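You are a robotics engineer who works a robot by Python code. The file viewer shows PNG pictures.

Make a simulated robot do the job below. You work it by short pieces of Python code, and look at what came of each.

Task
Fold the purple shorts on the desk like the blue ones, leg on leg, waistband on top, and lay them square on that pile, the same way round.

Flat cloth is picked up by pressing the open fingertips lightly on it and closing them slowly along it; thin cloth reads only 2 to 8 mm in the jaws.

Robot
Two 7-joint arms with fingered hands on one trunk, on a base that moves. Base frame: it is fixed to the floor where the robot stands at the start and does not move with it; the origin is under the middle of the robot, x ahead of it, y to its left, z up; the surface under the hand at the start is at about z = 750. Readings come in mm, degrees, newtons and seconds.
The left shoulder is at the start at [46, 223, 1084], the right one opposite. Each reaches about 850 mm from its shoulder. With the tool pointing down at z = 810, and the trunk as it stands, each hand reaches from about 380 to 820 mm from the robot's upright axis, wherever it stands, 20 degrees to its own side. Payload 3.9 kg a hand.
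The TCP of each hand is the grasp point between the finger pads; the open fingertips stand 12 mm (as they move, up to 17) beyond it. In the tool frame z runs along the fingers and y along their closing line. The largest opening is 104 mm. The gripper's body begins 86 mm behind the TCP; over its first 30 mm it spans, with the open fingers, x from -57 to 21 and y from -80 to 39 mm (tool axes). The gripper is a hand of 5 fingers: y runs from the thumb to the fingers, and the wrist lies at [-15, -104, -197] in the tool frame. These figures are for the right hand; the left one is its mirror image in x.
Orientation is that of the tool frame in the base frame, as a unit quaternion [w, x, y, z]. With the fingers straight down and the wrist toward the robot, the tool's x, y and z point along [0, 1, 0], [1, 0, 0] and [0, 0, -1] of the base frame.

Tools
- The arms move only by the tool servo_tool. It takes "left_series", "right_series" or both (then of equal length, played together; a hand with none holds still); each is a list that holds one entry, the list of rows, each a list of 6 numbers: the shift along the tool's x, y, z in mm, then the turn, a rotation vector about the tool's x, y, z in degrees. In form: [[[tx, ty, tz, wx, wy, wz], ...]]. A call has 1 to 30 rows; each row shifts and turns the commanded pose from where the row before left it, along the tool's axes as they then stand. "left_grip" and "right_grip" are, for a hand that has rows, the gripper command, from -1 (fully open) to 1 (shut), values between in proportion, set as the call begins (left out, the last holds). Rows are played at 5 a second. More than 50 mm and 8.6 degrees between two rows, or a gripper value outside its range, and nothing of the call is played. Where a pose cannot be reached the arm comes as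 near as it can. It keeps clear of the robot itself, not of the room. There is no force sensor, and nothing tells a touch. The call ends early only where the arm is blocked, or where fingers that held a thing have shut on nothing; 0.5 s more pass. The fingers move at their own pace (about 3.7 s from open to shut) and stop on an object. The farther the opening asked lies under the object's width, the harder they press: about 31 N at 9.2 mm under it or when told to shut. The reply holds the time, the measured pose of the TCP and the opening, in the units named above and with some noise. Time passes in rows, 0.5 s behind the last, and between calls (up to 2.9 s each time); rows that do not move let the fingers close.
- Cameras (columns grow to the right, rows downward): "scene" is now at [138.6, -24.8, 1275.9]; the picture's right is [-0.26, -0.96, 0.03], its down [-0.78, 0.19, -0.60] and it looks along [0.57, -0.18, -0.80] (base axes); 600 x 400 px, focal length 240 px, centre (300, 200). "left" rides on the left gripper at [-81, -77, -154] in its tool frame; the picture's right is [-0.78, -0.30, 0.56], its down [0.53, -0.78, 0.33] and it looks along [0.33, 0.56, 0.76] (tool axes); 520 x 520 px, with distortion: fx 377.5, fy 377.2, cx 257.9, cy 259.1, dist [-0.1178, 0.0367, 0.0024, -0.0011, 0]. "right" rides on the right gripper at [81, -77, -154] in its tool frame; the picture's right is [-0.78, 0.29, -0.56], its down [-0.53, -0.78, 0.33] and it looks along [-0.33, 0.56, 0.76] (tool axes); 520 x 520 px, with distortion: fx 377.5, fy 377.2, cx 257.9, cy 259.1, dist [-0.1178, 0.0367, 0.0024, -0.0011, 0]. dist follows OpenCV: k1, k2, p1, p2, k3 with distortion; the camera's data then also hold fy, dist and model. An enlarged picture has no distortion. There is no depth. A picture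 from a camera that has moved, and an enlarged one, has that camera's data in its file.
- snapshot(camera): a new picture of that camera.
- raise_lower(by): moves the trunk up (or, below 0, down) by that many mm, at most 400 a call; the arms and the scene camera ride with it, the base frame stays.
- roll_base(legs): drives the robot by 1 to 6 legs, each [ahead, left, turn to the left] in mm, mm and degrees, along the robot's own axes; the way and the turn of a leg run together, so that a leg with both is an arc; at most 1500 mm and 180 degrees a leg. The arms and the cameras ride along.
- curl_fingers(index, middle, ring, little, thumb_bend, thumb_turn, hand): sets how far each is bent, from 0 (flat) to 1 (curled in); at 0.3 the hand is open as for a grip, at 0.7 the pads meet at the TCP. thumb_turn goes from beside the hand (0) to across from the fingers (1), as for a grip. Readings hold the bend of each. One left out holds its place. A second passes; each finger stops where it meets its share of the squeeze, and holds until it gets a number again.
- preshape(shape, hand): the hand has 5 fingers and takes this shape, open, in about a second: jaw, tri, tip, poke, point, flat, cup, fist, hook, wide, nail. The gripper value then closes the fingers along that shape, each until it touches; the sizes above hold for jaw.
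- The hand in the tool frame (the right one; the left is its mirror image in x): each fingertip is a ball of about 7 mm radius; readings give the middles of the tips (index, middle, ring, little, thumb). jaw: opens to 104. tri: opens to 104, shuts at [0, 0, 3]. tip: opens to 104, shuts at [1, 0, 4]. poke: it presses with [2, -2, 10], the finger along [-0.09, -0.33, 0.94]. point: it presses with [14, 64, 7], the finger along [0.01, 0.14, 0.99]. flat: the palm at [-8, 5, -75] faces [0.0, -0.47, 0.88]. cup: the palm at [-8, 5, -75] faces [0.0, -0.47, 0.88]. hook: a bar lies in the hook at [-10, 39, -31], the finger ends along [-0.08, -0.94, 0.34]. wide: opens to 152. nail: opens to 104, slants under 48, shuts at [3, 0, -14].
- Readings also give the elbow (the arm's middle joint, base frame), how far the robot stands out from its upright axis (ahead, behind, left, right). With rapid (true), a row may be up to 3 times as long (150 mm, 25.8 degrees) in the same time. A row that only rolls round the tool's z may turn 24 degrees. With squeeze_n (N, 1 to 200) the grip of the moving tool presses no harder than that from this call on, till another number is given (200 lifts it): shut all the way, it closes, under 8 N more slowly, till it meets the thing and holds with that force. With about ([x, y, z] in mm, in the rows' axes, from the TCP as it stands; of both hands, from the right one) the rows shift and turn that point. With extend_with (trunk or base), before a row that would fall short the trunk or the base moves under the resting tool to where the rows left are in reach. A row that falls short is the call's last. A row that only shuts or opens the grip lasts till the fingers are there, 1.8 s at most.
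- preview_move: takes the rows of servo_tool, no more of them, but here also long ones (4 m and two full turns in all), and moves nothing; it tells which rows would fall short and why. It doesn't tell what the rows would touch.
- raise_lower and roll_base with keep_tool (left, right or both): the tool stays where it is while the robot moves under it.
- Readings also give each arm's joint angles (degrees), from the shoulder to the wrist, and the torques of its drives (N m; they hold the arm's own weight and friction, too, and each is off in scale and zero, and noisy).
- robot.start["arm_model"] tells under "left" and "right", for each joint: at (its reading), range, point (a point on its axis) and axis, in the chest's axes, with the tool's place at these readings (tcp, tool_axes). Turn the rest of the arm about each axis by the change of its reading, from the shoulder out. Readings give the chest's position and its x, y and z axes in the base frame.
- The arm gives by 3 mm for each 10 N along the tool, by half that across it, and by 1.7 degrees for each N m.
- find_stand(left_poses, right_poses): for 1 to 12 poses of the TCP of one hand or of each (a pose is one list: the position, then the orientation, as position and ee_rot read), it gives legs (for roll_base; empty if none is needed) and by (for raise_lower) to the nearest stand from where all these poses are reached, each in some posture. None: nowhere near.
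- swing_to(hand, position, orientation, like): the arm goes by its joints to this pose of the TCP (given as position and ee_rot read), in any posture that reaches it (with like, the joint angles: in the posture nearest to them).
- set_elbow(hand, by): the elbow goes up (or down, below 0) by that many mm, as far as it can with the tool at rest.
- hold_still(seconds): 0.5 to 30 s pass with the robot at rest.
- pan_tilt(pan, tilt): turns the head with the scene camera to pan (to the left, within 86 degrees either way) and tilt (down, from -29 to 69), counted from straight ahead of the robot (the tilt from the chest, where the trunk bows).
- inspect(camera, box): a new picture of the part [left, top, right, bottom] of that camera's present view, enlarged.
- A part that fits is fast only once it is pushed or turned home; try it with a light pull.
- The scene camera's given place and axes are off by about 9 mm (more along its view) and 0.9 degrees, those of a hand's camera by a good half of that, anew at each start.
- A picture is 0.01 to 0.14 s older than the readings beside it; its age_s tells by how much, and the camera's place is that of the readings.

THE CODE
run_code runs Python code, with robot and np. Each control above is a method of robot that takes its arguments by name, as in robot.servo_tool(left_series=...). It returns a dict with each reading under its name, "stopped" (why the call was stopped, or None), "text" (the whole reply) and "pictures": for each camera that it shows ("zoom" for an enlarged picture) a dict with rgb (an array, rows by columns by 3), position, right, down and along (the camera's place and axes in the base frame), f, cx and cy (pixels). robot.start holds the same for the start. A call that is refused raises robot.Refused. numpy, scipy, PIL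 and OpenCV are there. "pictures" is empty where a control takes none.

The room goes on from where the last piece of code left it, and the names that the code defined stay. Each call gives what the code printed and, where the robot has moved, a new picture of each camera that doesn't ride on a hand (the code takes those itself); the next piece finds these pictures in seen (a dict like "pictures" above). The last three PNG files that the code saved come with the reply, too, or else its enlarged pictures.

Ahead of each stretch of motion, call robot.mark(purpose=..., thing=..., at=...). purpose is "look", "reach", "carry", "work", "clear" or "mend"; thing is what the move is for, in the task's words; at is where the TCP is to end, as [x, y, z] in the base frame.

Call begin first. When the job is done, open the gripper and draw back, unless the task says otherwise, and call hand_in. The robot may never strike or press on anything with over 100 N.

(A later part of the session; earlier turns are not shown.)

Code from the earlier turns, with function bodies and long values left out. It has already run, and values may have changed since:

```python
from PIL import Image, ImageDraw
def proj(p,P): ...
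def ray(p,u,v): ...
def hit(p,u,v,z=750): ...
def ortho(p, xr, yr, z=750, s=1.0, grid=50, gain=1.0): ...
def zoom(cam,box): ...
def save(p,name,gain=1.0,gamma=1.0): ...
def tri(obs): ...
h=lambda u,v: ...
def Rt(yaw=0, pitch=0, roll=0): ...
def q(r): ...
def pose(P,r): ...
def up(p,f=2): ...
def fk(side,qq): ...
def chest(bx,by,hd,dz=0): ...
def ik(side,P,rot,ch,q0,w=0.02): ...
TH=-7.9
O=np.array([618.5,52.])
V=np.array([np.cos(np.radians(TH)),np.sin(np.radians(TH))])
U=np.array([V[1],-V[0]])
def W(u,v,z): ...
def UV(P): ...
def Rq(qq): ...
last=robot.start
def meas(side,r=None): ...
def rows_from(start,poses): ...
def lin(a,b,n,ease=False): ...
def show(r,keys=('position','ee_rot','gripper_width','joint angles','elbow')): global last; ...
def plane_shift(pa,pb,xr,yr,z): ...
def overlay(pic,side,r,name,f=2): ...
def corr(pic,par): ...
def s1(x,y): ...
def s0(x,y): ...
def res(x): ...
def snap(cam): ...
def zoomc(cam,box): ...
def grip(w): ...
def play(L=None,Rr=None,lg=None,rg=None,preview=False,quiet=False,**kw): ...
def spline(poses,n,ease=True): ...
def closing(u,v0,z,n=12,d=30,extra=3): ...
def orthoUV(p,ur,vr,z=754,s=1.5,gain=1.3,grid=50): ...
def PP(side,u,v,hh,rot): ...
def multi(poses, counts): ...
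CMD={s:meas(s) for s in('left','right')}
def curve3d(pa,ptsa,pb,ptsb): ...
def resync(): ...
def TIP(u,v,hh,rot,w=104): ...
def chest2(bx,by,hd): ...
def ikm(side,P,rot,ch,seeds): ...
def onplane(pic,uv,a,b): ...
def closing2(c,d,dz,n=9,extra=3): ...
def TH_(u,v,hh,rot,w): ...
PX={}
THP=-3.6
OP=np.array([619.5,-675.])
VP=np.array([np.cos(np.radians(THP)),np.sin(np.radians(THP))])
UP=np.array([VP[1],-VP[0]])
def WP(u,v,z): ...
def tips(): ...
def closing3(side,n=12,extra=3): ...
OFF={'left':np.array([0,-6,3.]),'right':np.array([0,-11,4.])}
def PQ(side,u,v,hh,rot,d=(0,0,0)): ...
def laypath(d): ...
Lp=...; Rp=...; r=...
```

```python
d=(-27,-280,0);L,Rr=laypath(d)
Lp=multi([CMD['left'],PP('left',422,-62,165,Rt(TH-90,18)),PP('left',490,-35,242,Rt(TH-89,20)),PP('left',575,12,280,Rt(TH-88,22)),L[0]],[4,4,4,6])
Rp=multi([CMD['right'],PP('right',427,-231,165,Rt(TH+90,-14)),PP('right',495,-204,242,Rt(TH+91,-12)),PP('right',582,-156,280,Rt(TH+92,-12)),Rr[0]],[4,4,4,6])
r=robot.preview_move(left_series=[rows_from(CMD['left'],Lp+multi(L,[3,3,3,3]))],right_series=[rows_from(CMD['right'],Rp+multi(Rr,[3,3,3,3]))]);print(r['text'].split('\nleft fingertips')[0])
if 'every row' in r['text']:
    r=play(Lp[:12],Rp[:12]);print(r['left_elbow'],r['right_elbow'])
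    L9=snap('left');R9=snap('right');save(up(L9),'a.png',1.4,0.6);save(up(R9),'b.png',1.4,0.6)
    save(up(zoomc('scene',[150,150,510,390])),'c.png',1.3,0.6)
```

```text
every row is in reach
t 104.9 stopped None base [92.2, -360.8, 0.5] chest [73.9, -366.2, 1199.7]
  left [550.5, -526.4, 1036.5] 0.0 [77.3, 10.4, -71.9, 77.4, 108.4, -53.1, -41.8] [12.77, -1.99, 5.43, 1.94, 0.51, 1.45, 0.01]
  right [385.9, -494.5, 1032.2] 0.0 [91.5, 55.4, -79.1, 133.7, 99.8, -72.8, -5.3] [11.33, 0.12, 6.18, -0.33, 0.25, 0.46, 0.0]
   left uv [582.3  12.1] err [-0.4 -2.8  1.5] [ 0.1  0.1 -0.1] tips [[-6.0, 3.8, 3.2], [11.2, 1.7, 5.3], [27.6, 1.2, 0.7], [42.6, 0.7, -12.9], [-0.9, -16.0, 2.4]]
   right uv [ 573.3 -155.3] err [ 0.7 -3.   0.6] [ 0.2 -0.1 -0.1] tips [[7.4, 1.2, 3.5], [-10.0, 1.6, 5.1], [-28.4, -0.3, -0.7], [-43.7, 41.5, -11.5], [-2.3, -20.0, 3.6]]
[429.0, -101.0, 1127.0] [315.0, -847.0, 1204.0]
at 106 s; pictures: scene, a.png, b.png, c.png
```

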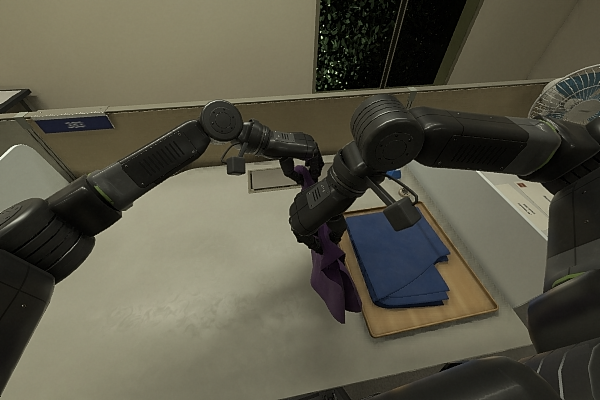

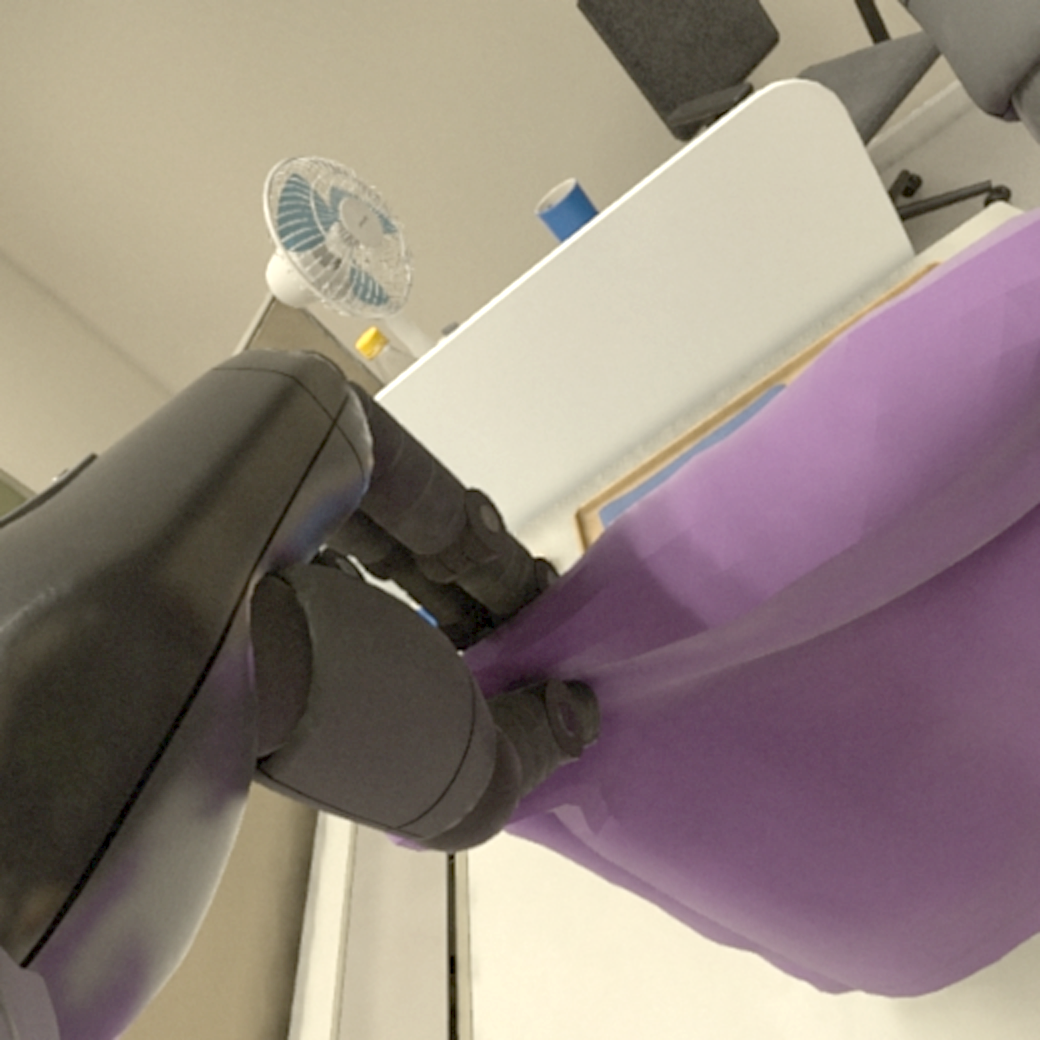

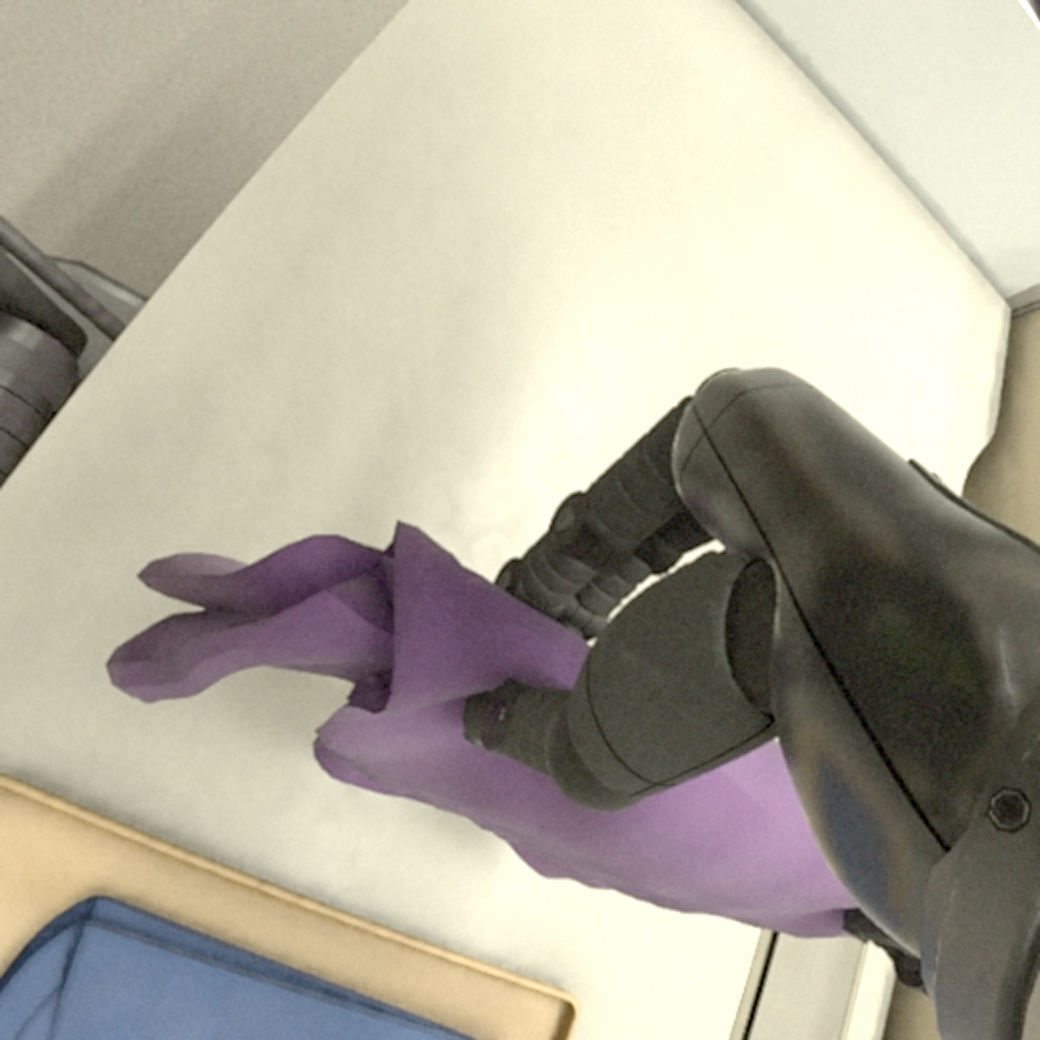

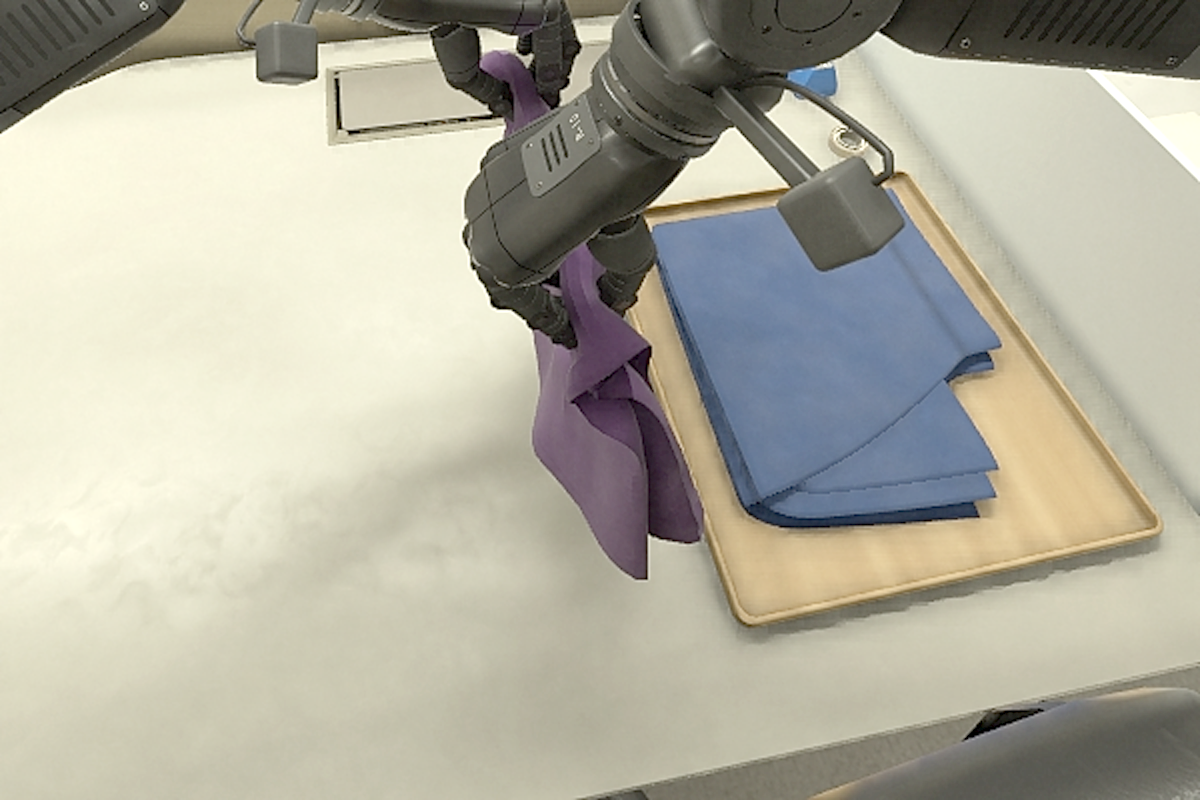

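```python
print('chair feet',[hit(L9,*h(*x),30).round() for x in[(905,185),(1000,192)]])
r=show(robot.roll_base(legs=[[-29,-280,0]]));resync()
def UVP(P): dd=np.asarray(P)[:2]-OP;return np.array([dd@UP,dd@VP])
for s in('left','right'):
    P=CMD[s][0]+CMD[s][1].apply(OFF[s]);print(s,UVP(P).round(),P[2].round(),last[s+'_fingertips'])
L9=snap('left');R9=snap('right');save(up(L9),'a.png',1.4,0.6);save(up(R9),'b.png',1.4,0.6)
Z=zoomc('scene',[130,140,520,400]);save(up(Z),'c.png',1.3,0.6)
```

```text
chair feet [array([ -407., -2410.,    30.]), array([ -469., -2090.,    30.])]
t 111.4 stopped None base [64.5, -653.0, 0.2] chest [46.2, -653.3, 1199.7]
  left [524.3, -810.3, 1036.2] [0.19, 0.981, -0.047, -0.009] 0.0 [77.3, 10.3, -71.9, 77.3, 108.4, -53.1, -41.9] [400.0, -386.0, 1127.0]
  right [359.0, -779.4, 1032.1] [-0.004, 0.049, 0.993, -0.103] 0.0 [91.5, 55.4, -79.1, 133.7, 99.7, -72.8, -5.2] [291.0, -1131.0, 1204.0]
left [137. -86.] 1030.0 [[-6.0, 3.8, 3.2], [11.2, 1.7, 5.3], [27.6, 1.2, 0.7], [42.6, 0.7, -12.9], [-0.9, -16.0, 2.4]]
right [ 132. -254.] 1030.0 [[7.4, 1.2, 3.5], [-10.0, 1.6, 5.1], [-28.4, -0.3, -0.7], [-43.7, 41.5, -11.5], [-2.3, -20.0, 3.6]]
at 113 s; pictures: scene, a.png, b.png, c.png
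```

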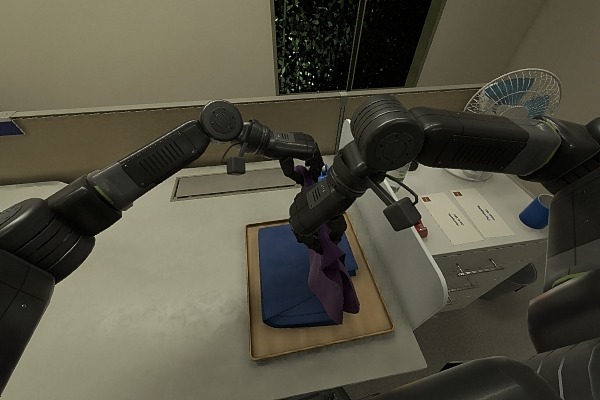

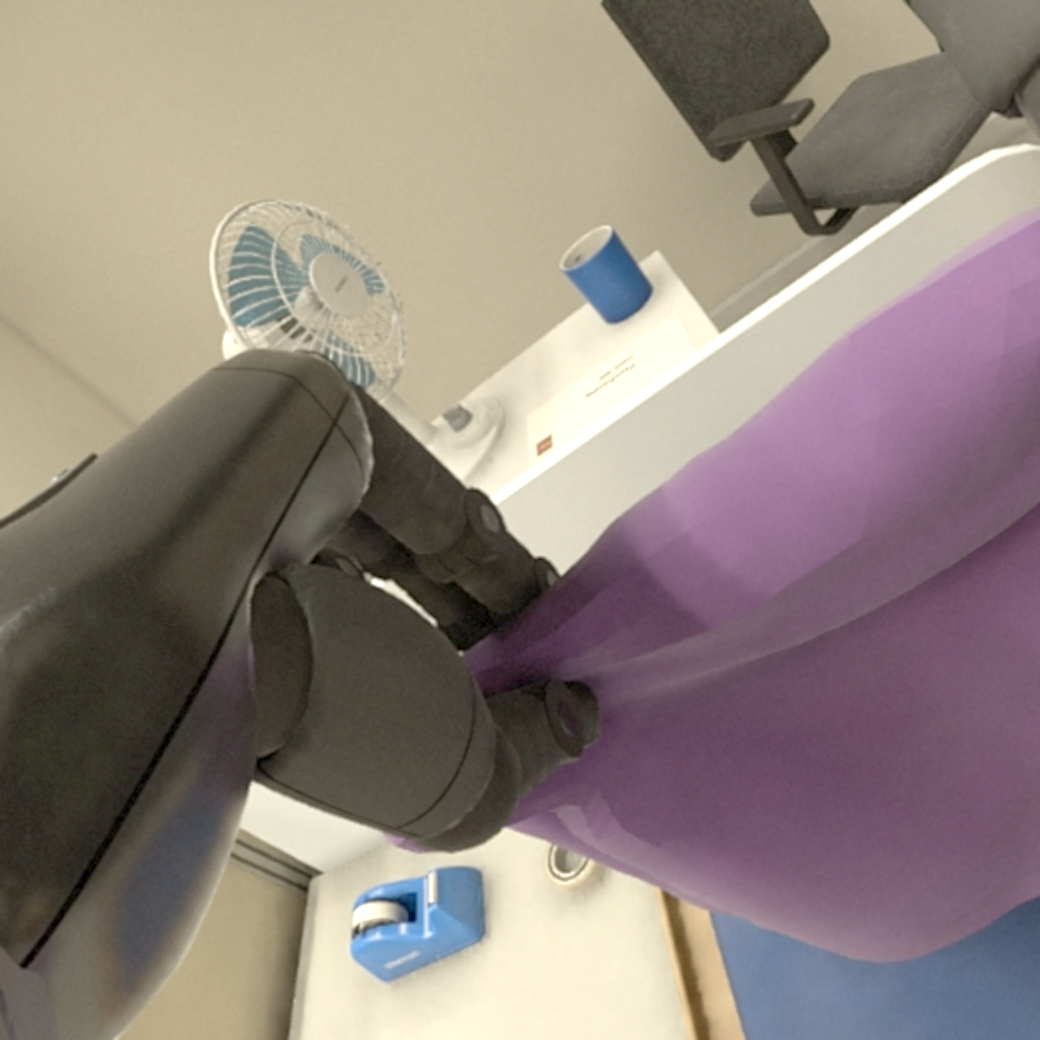

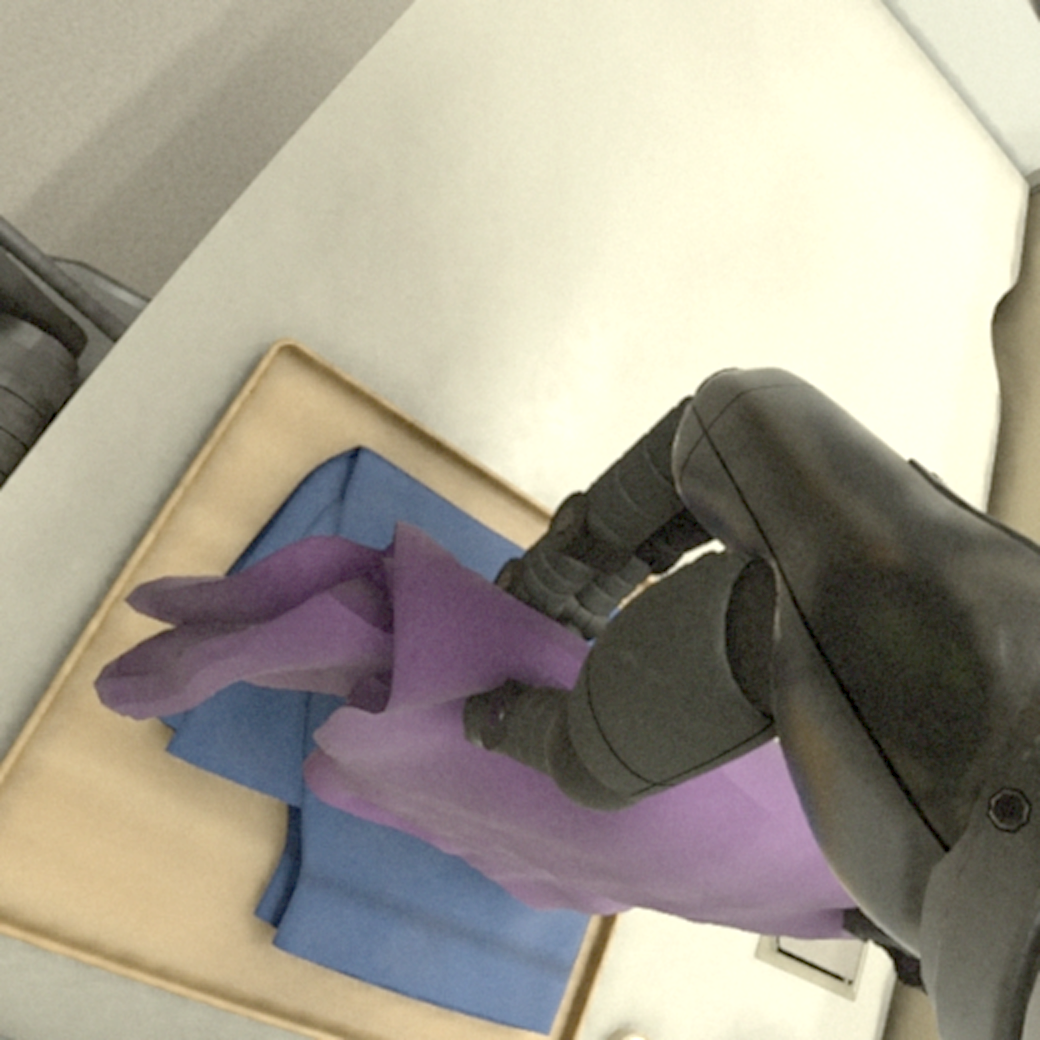

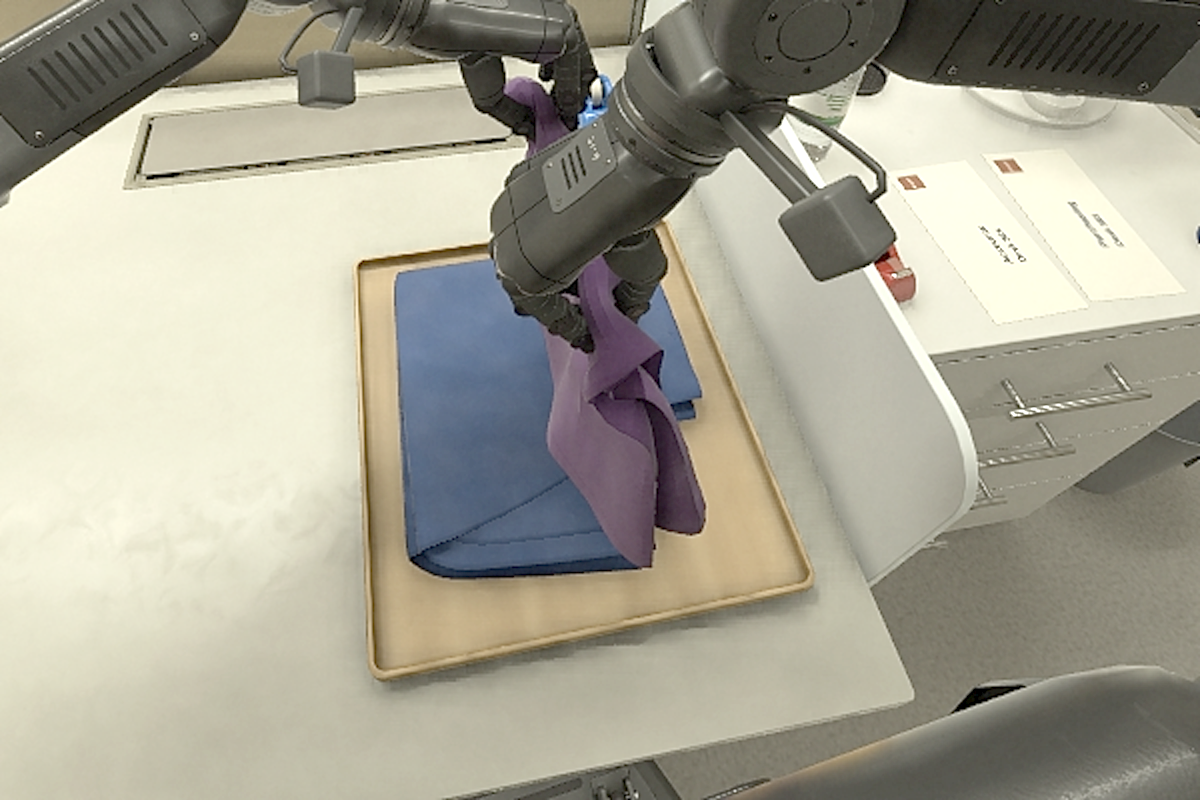

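```python
for k,uv in(('nearleft',(360,448)),('waistnear',(274,944)),('farright',(549,1033)),('hem1',(167,750))):
    X=hit(R9,*h(*uv),775);print('R',k,X.round(),UVP(X).round(),UVP(PX[k]).round())
for k,uv in(('nearleft',(411,556)),('waistnear',(702,397)),('farleft',(398,273))):
    X=hit(Z,*h(*uv),775);print('S',k,X.round(),UVP(X).round(),UVP(PX[k]).round())
for n,a,b in(('hemlow',(651,567),(127,600)),('hemup',(700,532),(97,686)),('foldcorner',(663,352),(398,523))):
    X,e=tri([(Z,*h(*a)),(R9,*h(*b))]);print(n,UVP(X).round(),X[2],e)
```

```text
R nearleft [ 344. -651.  775.] [  -6. -277.] [   2. -272.]
R waistnear [ 413. -924.  775.] [ 261. -191.] [ 265. -189.]
R farright [ 603. -935.  775.] [260.  -1.] [265.  -2.]
R hem1 [ 319. -850.  775.] [ 193. -289.] [ 196. -286.]
S nearleft [ 345. -649.  775.] [  -9. -275.] [   2. -272.]
S waistnear [ 414. -926.  775.] [ 263. -190.] [ 265. -189.]
S farleft [ 618. -677.  775.] [ 2. -1.] [ 3. -4.]
hemlow [ 146. -344.] 896.5 [2.3, 2.3]
hemup [ 177. -337.] 921.0 [1.6, 1.6]
foldcorner [ 134. -313.] 1106.8 [1.9, 1.9]
at 113 s; pictures: none, as the robot has not moved
```

```python
print([UVP(hit(R9,*h(*x),815)).round() for x in[(310,772),(530,905),(700,915)]])
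L=[PQ('left',258,-55,246,Rt(THP-90,25)),PQ('left',226,-55,200,Rt(THP-90,30)),PQ('left',158,-55,140,Rt(THP-90,36)),PQ('left',95,-55,78,Rt(THP-90,42))]
Rr=[PQ('right',258,-223,246,Rt(THP+90,-14)),PQ('right',226,-223,200,Rt(THP+90,-18)),PQ('right',158,-223,140,Rt(THP+90,-24)),PQ('right',98,-223,78,Rt(THP+90,-30))]
La=spline([CMD['left'],L[0]],9)+[L[0]];Ra=spline([CMD['right'],Rr[0]],9)+[Rr[0]]
Lb=multi(L,[4,5,5]);Rb=multi(Rr,[4,5,5])
r=play(La+Lb,Ra+Rb,preview=True)
if 'every row' in r['text']:
    r=play(La+Lb,Ra+Rb);print(r['left_elbow'],r['right_elbow'])
    L9=snap('left');R9=snap('right');save(up(L9),'a.png',1.4,0.6);save(up(R9),'b.png',1.4,0.6)
    Z=zoomc('scene',[190,195,430,365]);save(up(Z),'c.png',1.3,0.6)
```

```text
[array([ 173., -226.]), array([191., -75.]), array([160.,  52.])]
every row is in reach
left fingertips at the last pose, as now bent (base frame): [[552.0, -772.0, 862.0], [569.0, -773.0, 860.0], [586.0, -770.0, 863.0], [602.0, -762.0, 873.0], [558.0, -757.0, 850.0]]
right fingertips at the last pose, as now bent (base frame): [[384.0, -746.0, 849.0], [401.0, -747.0, 848.0], [419.0, -748.0, 853.0], [437.0, -707.0, 843.0], [392.0, -764.0, 860.0]]
t 118.4 stopped None base [64.5, -653.0, 0.2] chest [46.3, -652.3, 1199.9]
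  left [558.5, -768.2, 862.7] 0.0 [53.1, 10.0, -65.2, 54.0, 133.9, -53.8, -94.4] [11.93, -2.18, 3.99, 4.17, 1.13, 0.41, -0.08]
  right [391.3, -746.0, 852.6] 0.0 [74.7, 33.3, -94.9, 116.1, 71.4, -76.7, -1.6] [13.13, 0.53, 6.11, 2.16, 0.35, 0.05, 0.05]
   left uv [820.7  53.3] err [0.  0.6 1.5] [-0.1 -0.   0.3] tips [[-6.2, 3.4, 4.5], [10.0, 3.3, 5.2], [27.6, 1.2, 0.7], [42.6, 0.7, -12.9], [-1.4, -15.8, 2.0]]
   right uv [ 821.7 -115.4] err [-0.2  1.3 -0.4] [-0.   0.1  0. ] tips [[5.9, -0.1, 2.7], [-10.0, 1.6, 5.1], [-28.0, -2.2, 0.1], [-43.7, 41.5, -11.5], [-2.3, -20.0, 3.6]]
[343.0, -387.0, 1005.0] [360.0, -1035.0, 1116.0]
at 119 s; pictures: scene, a.png, b.png, c.png
```

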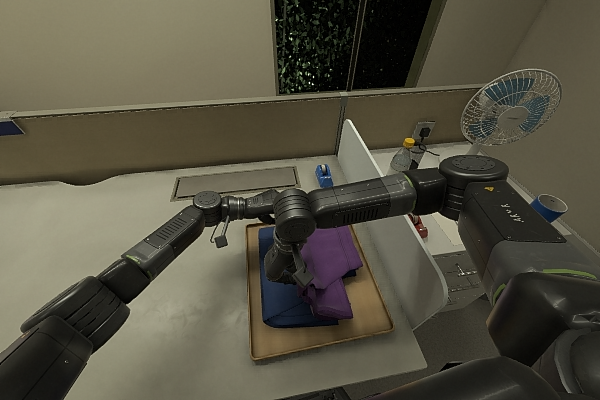

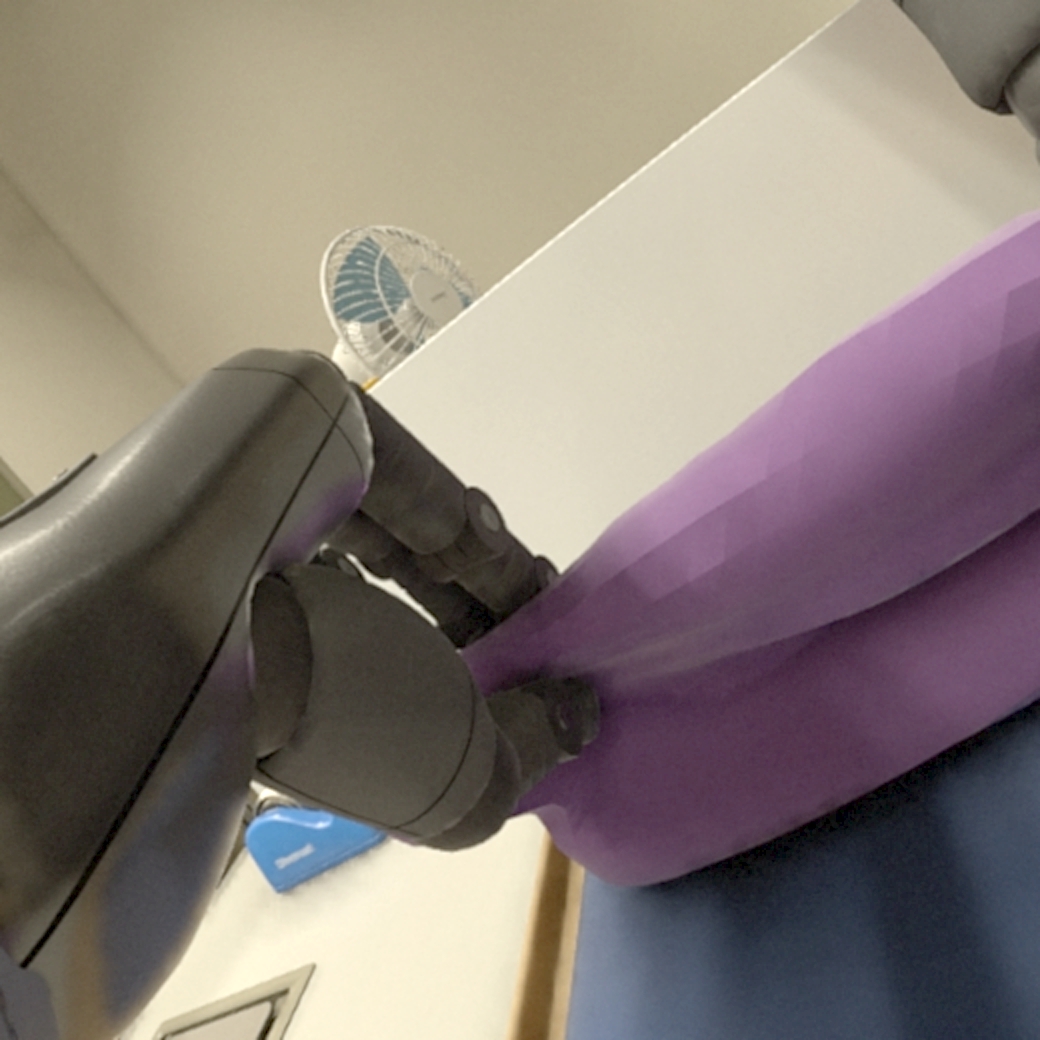

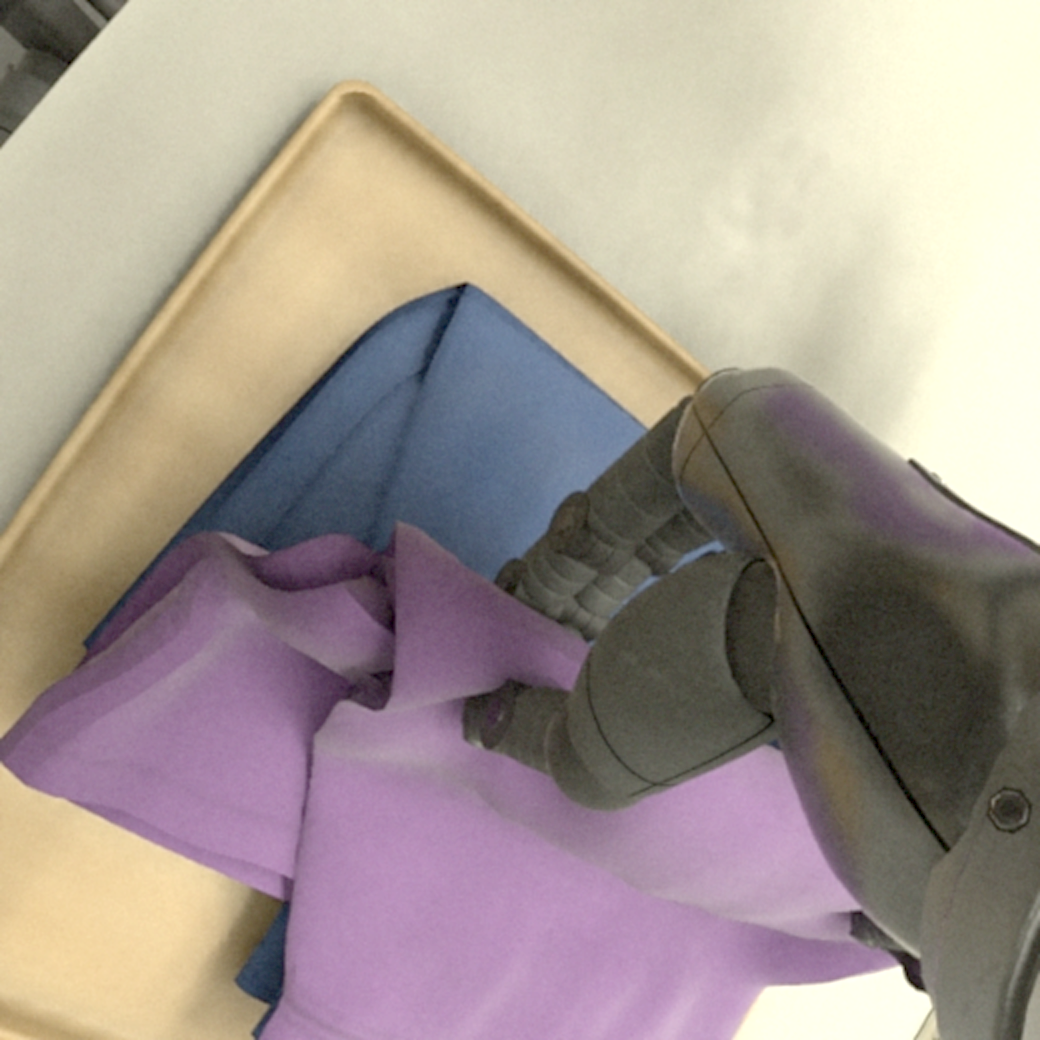

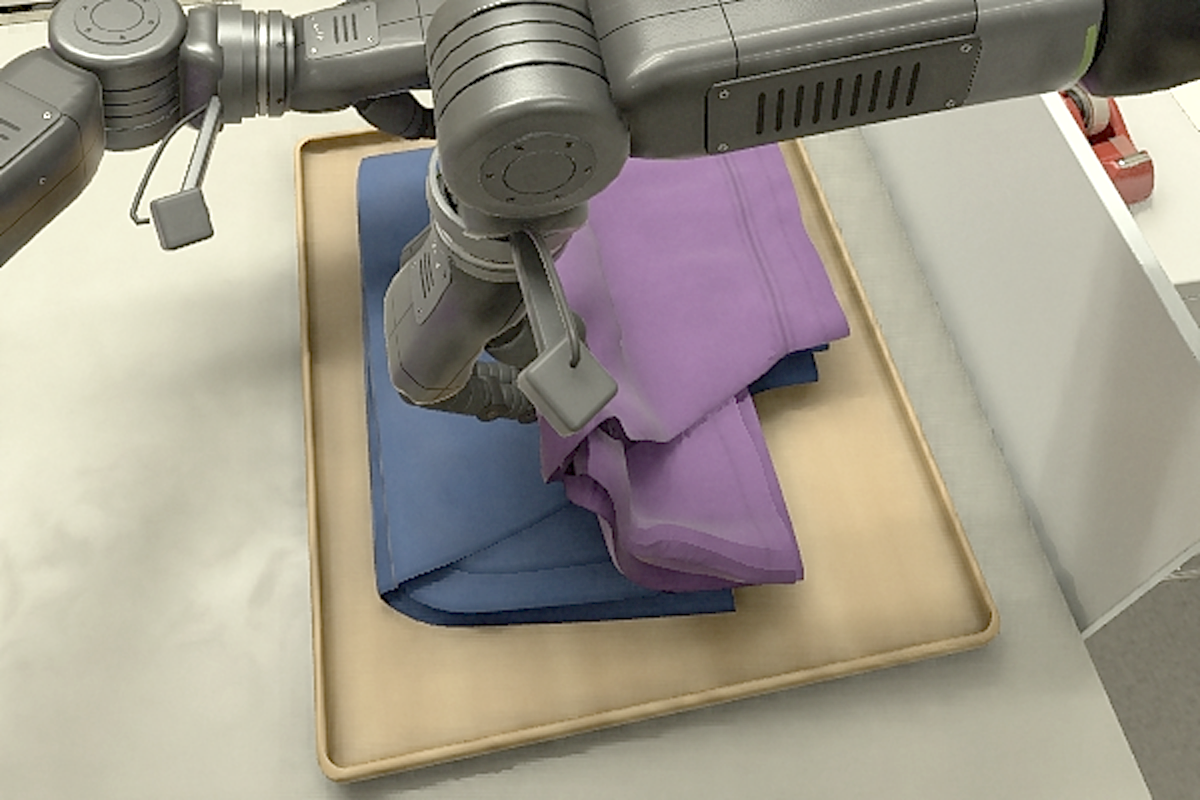

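```python
def orthoP(p,ur,vr,z=785,s=2.4,gain=1.3,outline=True):
    global O,U,V
    o,u_,v_=O,U,V;O,U,V=OP,UP,VP
    try: im=orthoUV(p,ur,vr,z=z,s=s,gain=gain)
    finally: O,U,V=o,u_,v_
    if outline:
        d=ImageDraw.Draw(im);pts=[(0,-2),(263,-2),(263,-190),(222,-190),(194,-205),(194,-287),(182,-303),(40,-293),(-6,-275),(0,-2)]
        d.line([((a-ur[0])*s,(vr[1]-b)*s) for a,b in pts],fill=(0,255,0))
    return im
orthoP(Z,(-60,340),(-360,50),z=786).save('a.png')
orthoP(R9,(-60,340),(-360,50),z=786).save('b.png')
orthoP(L9,(-60,340),(-360,50),z=782).save('c.png')
```

```text
at 119 s; pictures: a.png, b.png, c.png
```

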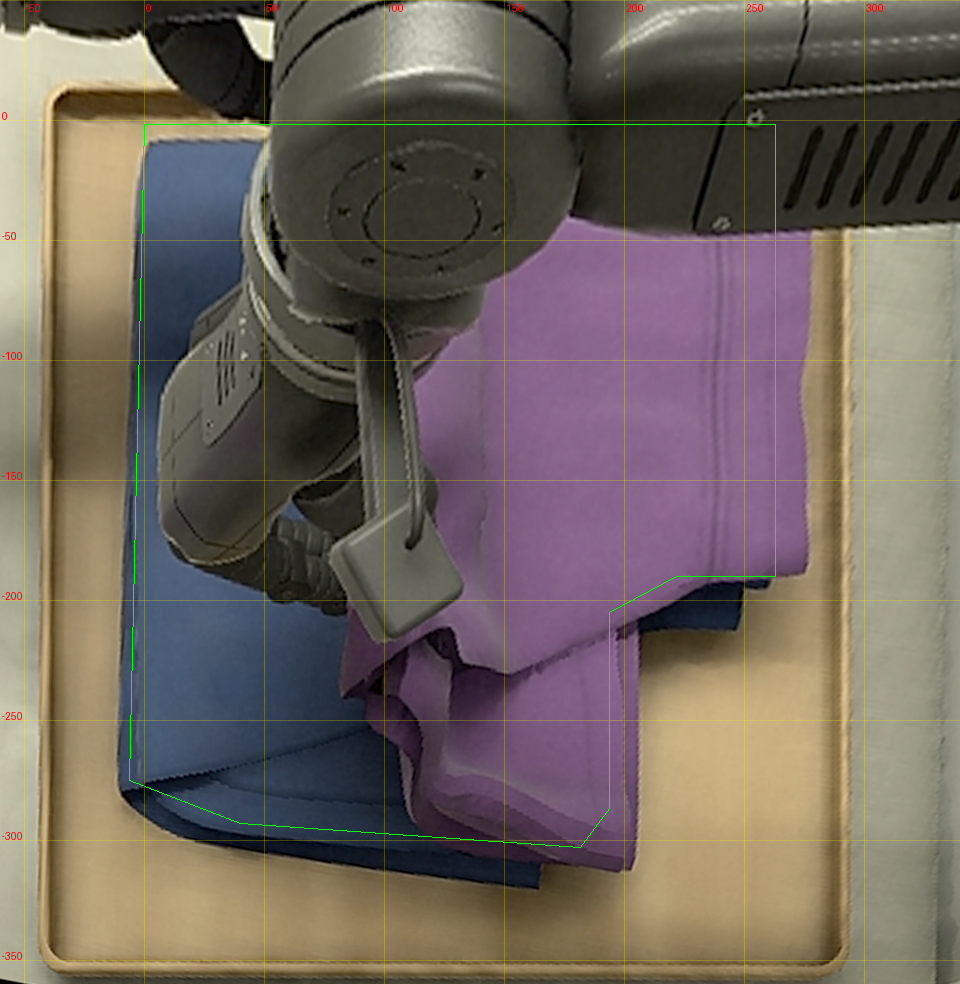

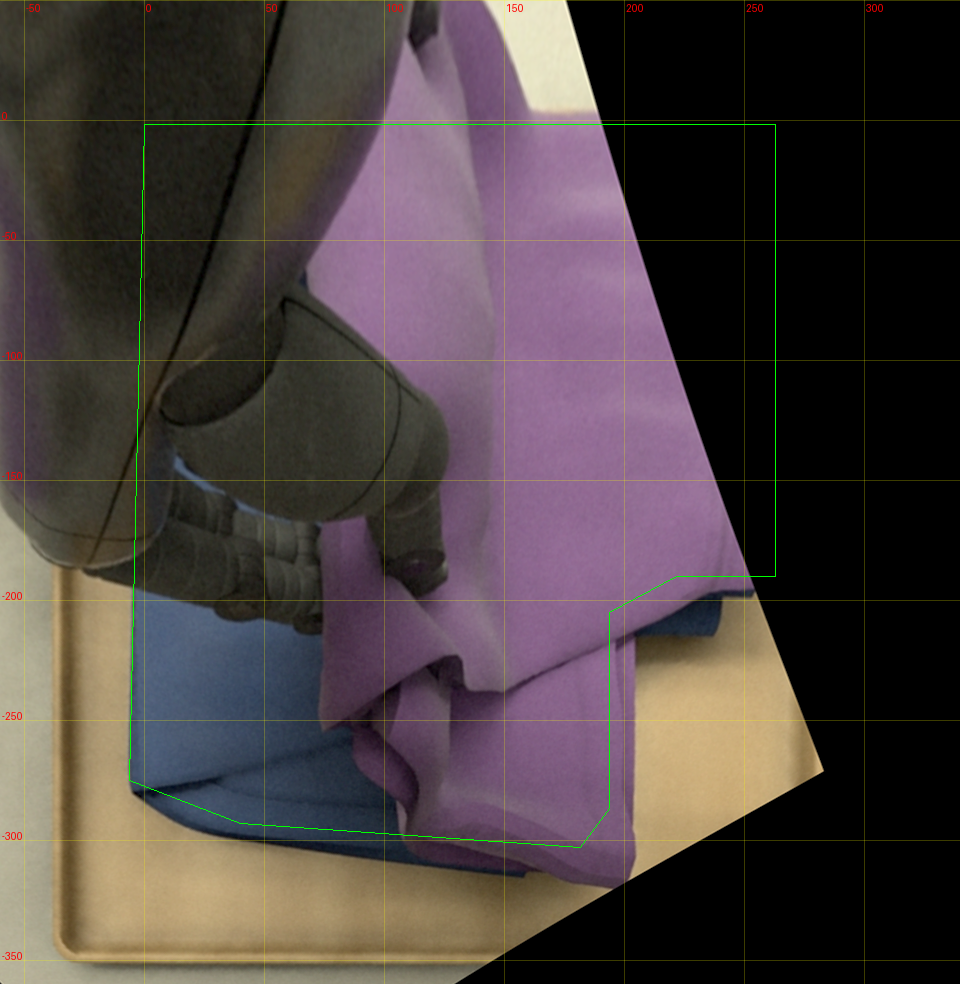

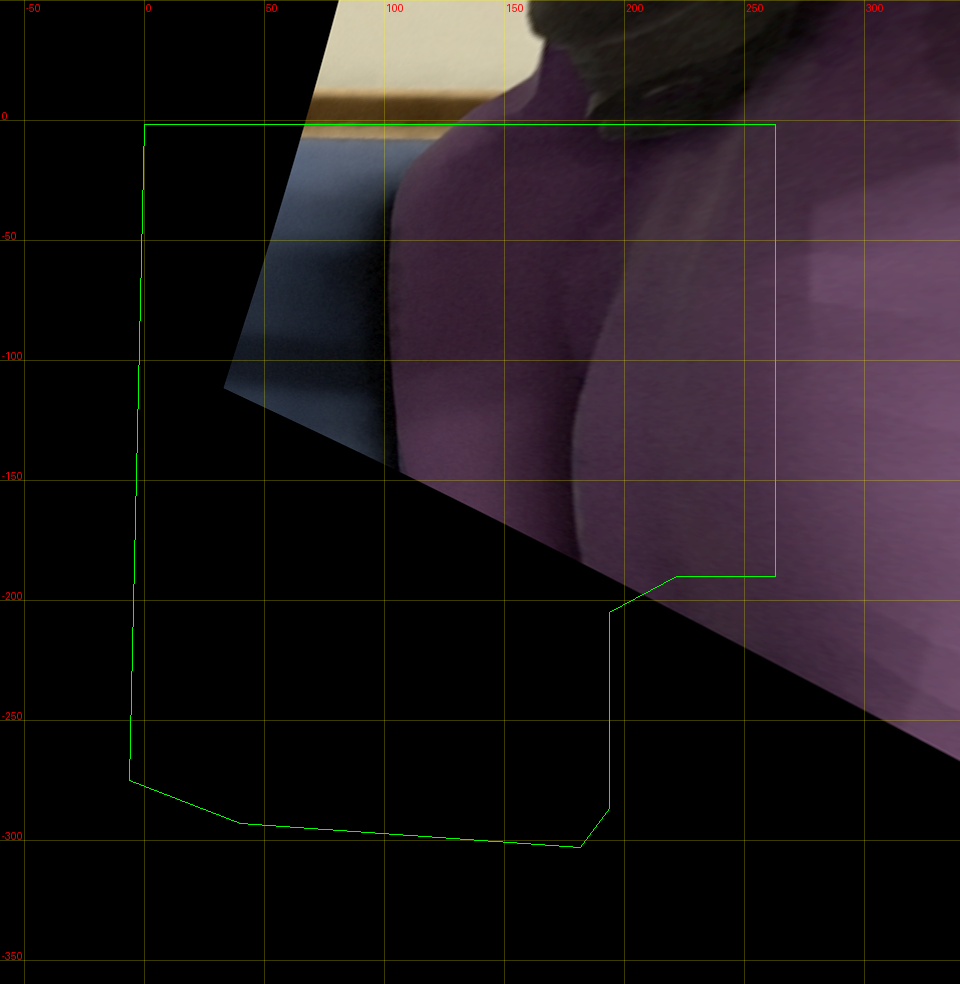

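```python
Lp=multi([CMD['left'],PQ('left',66,-55,46,Rt(THP-90,44)),PQ('left',50,-55,28,Rt(THP-90,44))],[4,4])
Rp=multi([CMD['right'],PQ('right',67,-223,46,Rt(THP+90,-33)),PQ('right',50,-223,28,Rt(THP+90,-35))],[4,4])
r=play(Lp,Rp,preview=True)
if 'every row' in r['text']:
    r=play(Lp,Rp);print(r['left_elbow'],r['right_elbow'])
    L9=snap('left');R9=snap('right');save(up(L9),'a.png',1.4,0.6);save(up(R9),'b.png',1.4,0.6)
    Z=zoomc('scene',[190,195,430,365]);orthoP(Z,(-60,340),(-360,50),z=786).save('c.png')
```

```text
every row is in reach
left fingertips at the last pose, as now bent (base frame): [[555.0, -728.0, 812.0], [572.0, -728.0, 811.0], [589.0, -725.0, 813.0], [605.0, -716.0, 823.0], [561.0, -713.0, 801.0]]
right fingertips at the last pose, as now bent (base frame): [[388.0, -698.0, 799.0], [404.0, -700.0, 797.0], [422.0, -701.0, 803.0], [440.0, -660.0, 788.0], [395.0, -716.0, 811.0]]
t 120.9 stopped None base [64.5, -653.0, 0.2] chest [46.3, -651.7, 1199.5]
  left [561.0, -723.2, 813.5] 0.0 [49.2, 9.5, -60.4, 42.9, 135.7, -63.4, -105.1] [10.71, -1.35, 2.76, 3.74, 1.03, 0.27, -0.12]
  right [394.7, -698.5, 802.5] 0.0 [71.2, 20.3, -99.3, 104.0, 67.5, -77.4, 1.2] [13.63, -1.2, 6.17, 2.18, 0.18, 0.13, 0.09]
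   left uv [775.7  49.6] err [-0.3  0.5  2.2] [-0.1  0.1  0.2] tips [[-6.2, 3.4, 4.5], [10.0, 3.3, 5.2], [28.2, 1.8, 2.2], [42.6, 0.7, -12.9], [-1.4, -15.8, 2.0]]
   right uv [ 774.1 -118.5] err [0.2 1.1 0.5] [-0.   0.2  0.2] tips [[5.9, -0.1, 2.7], [-9.9, 0.9, 4.3], [-28.0, -2.2, 0.1], [-43.7, 41.5, -11.5], [-2.3, -20.0, 3.6]]
[331.0, -389.0, 988.0] [381.0, -967.0, 1088.0]
at 122 s; pictures: scene, a.png, b.png, c.png
```

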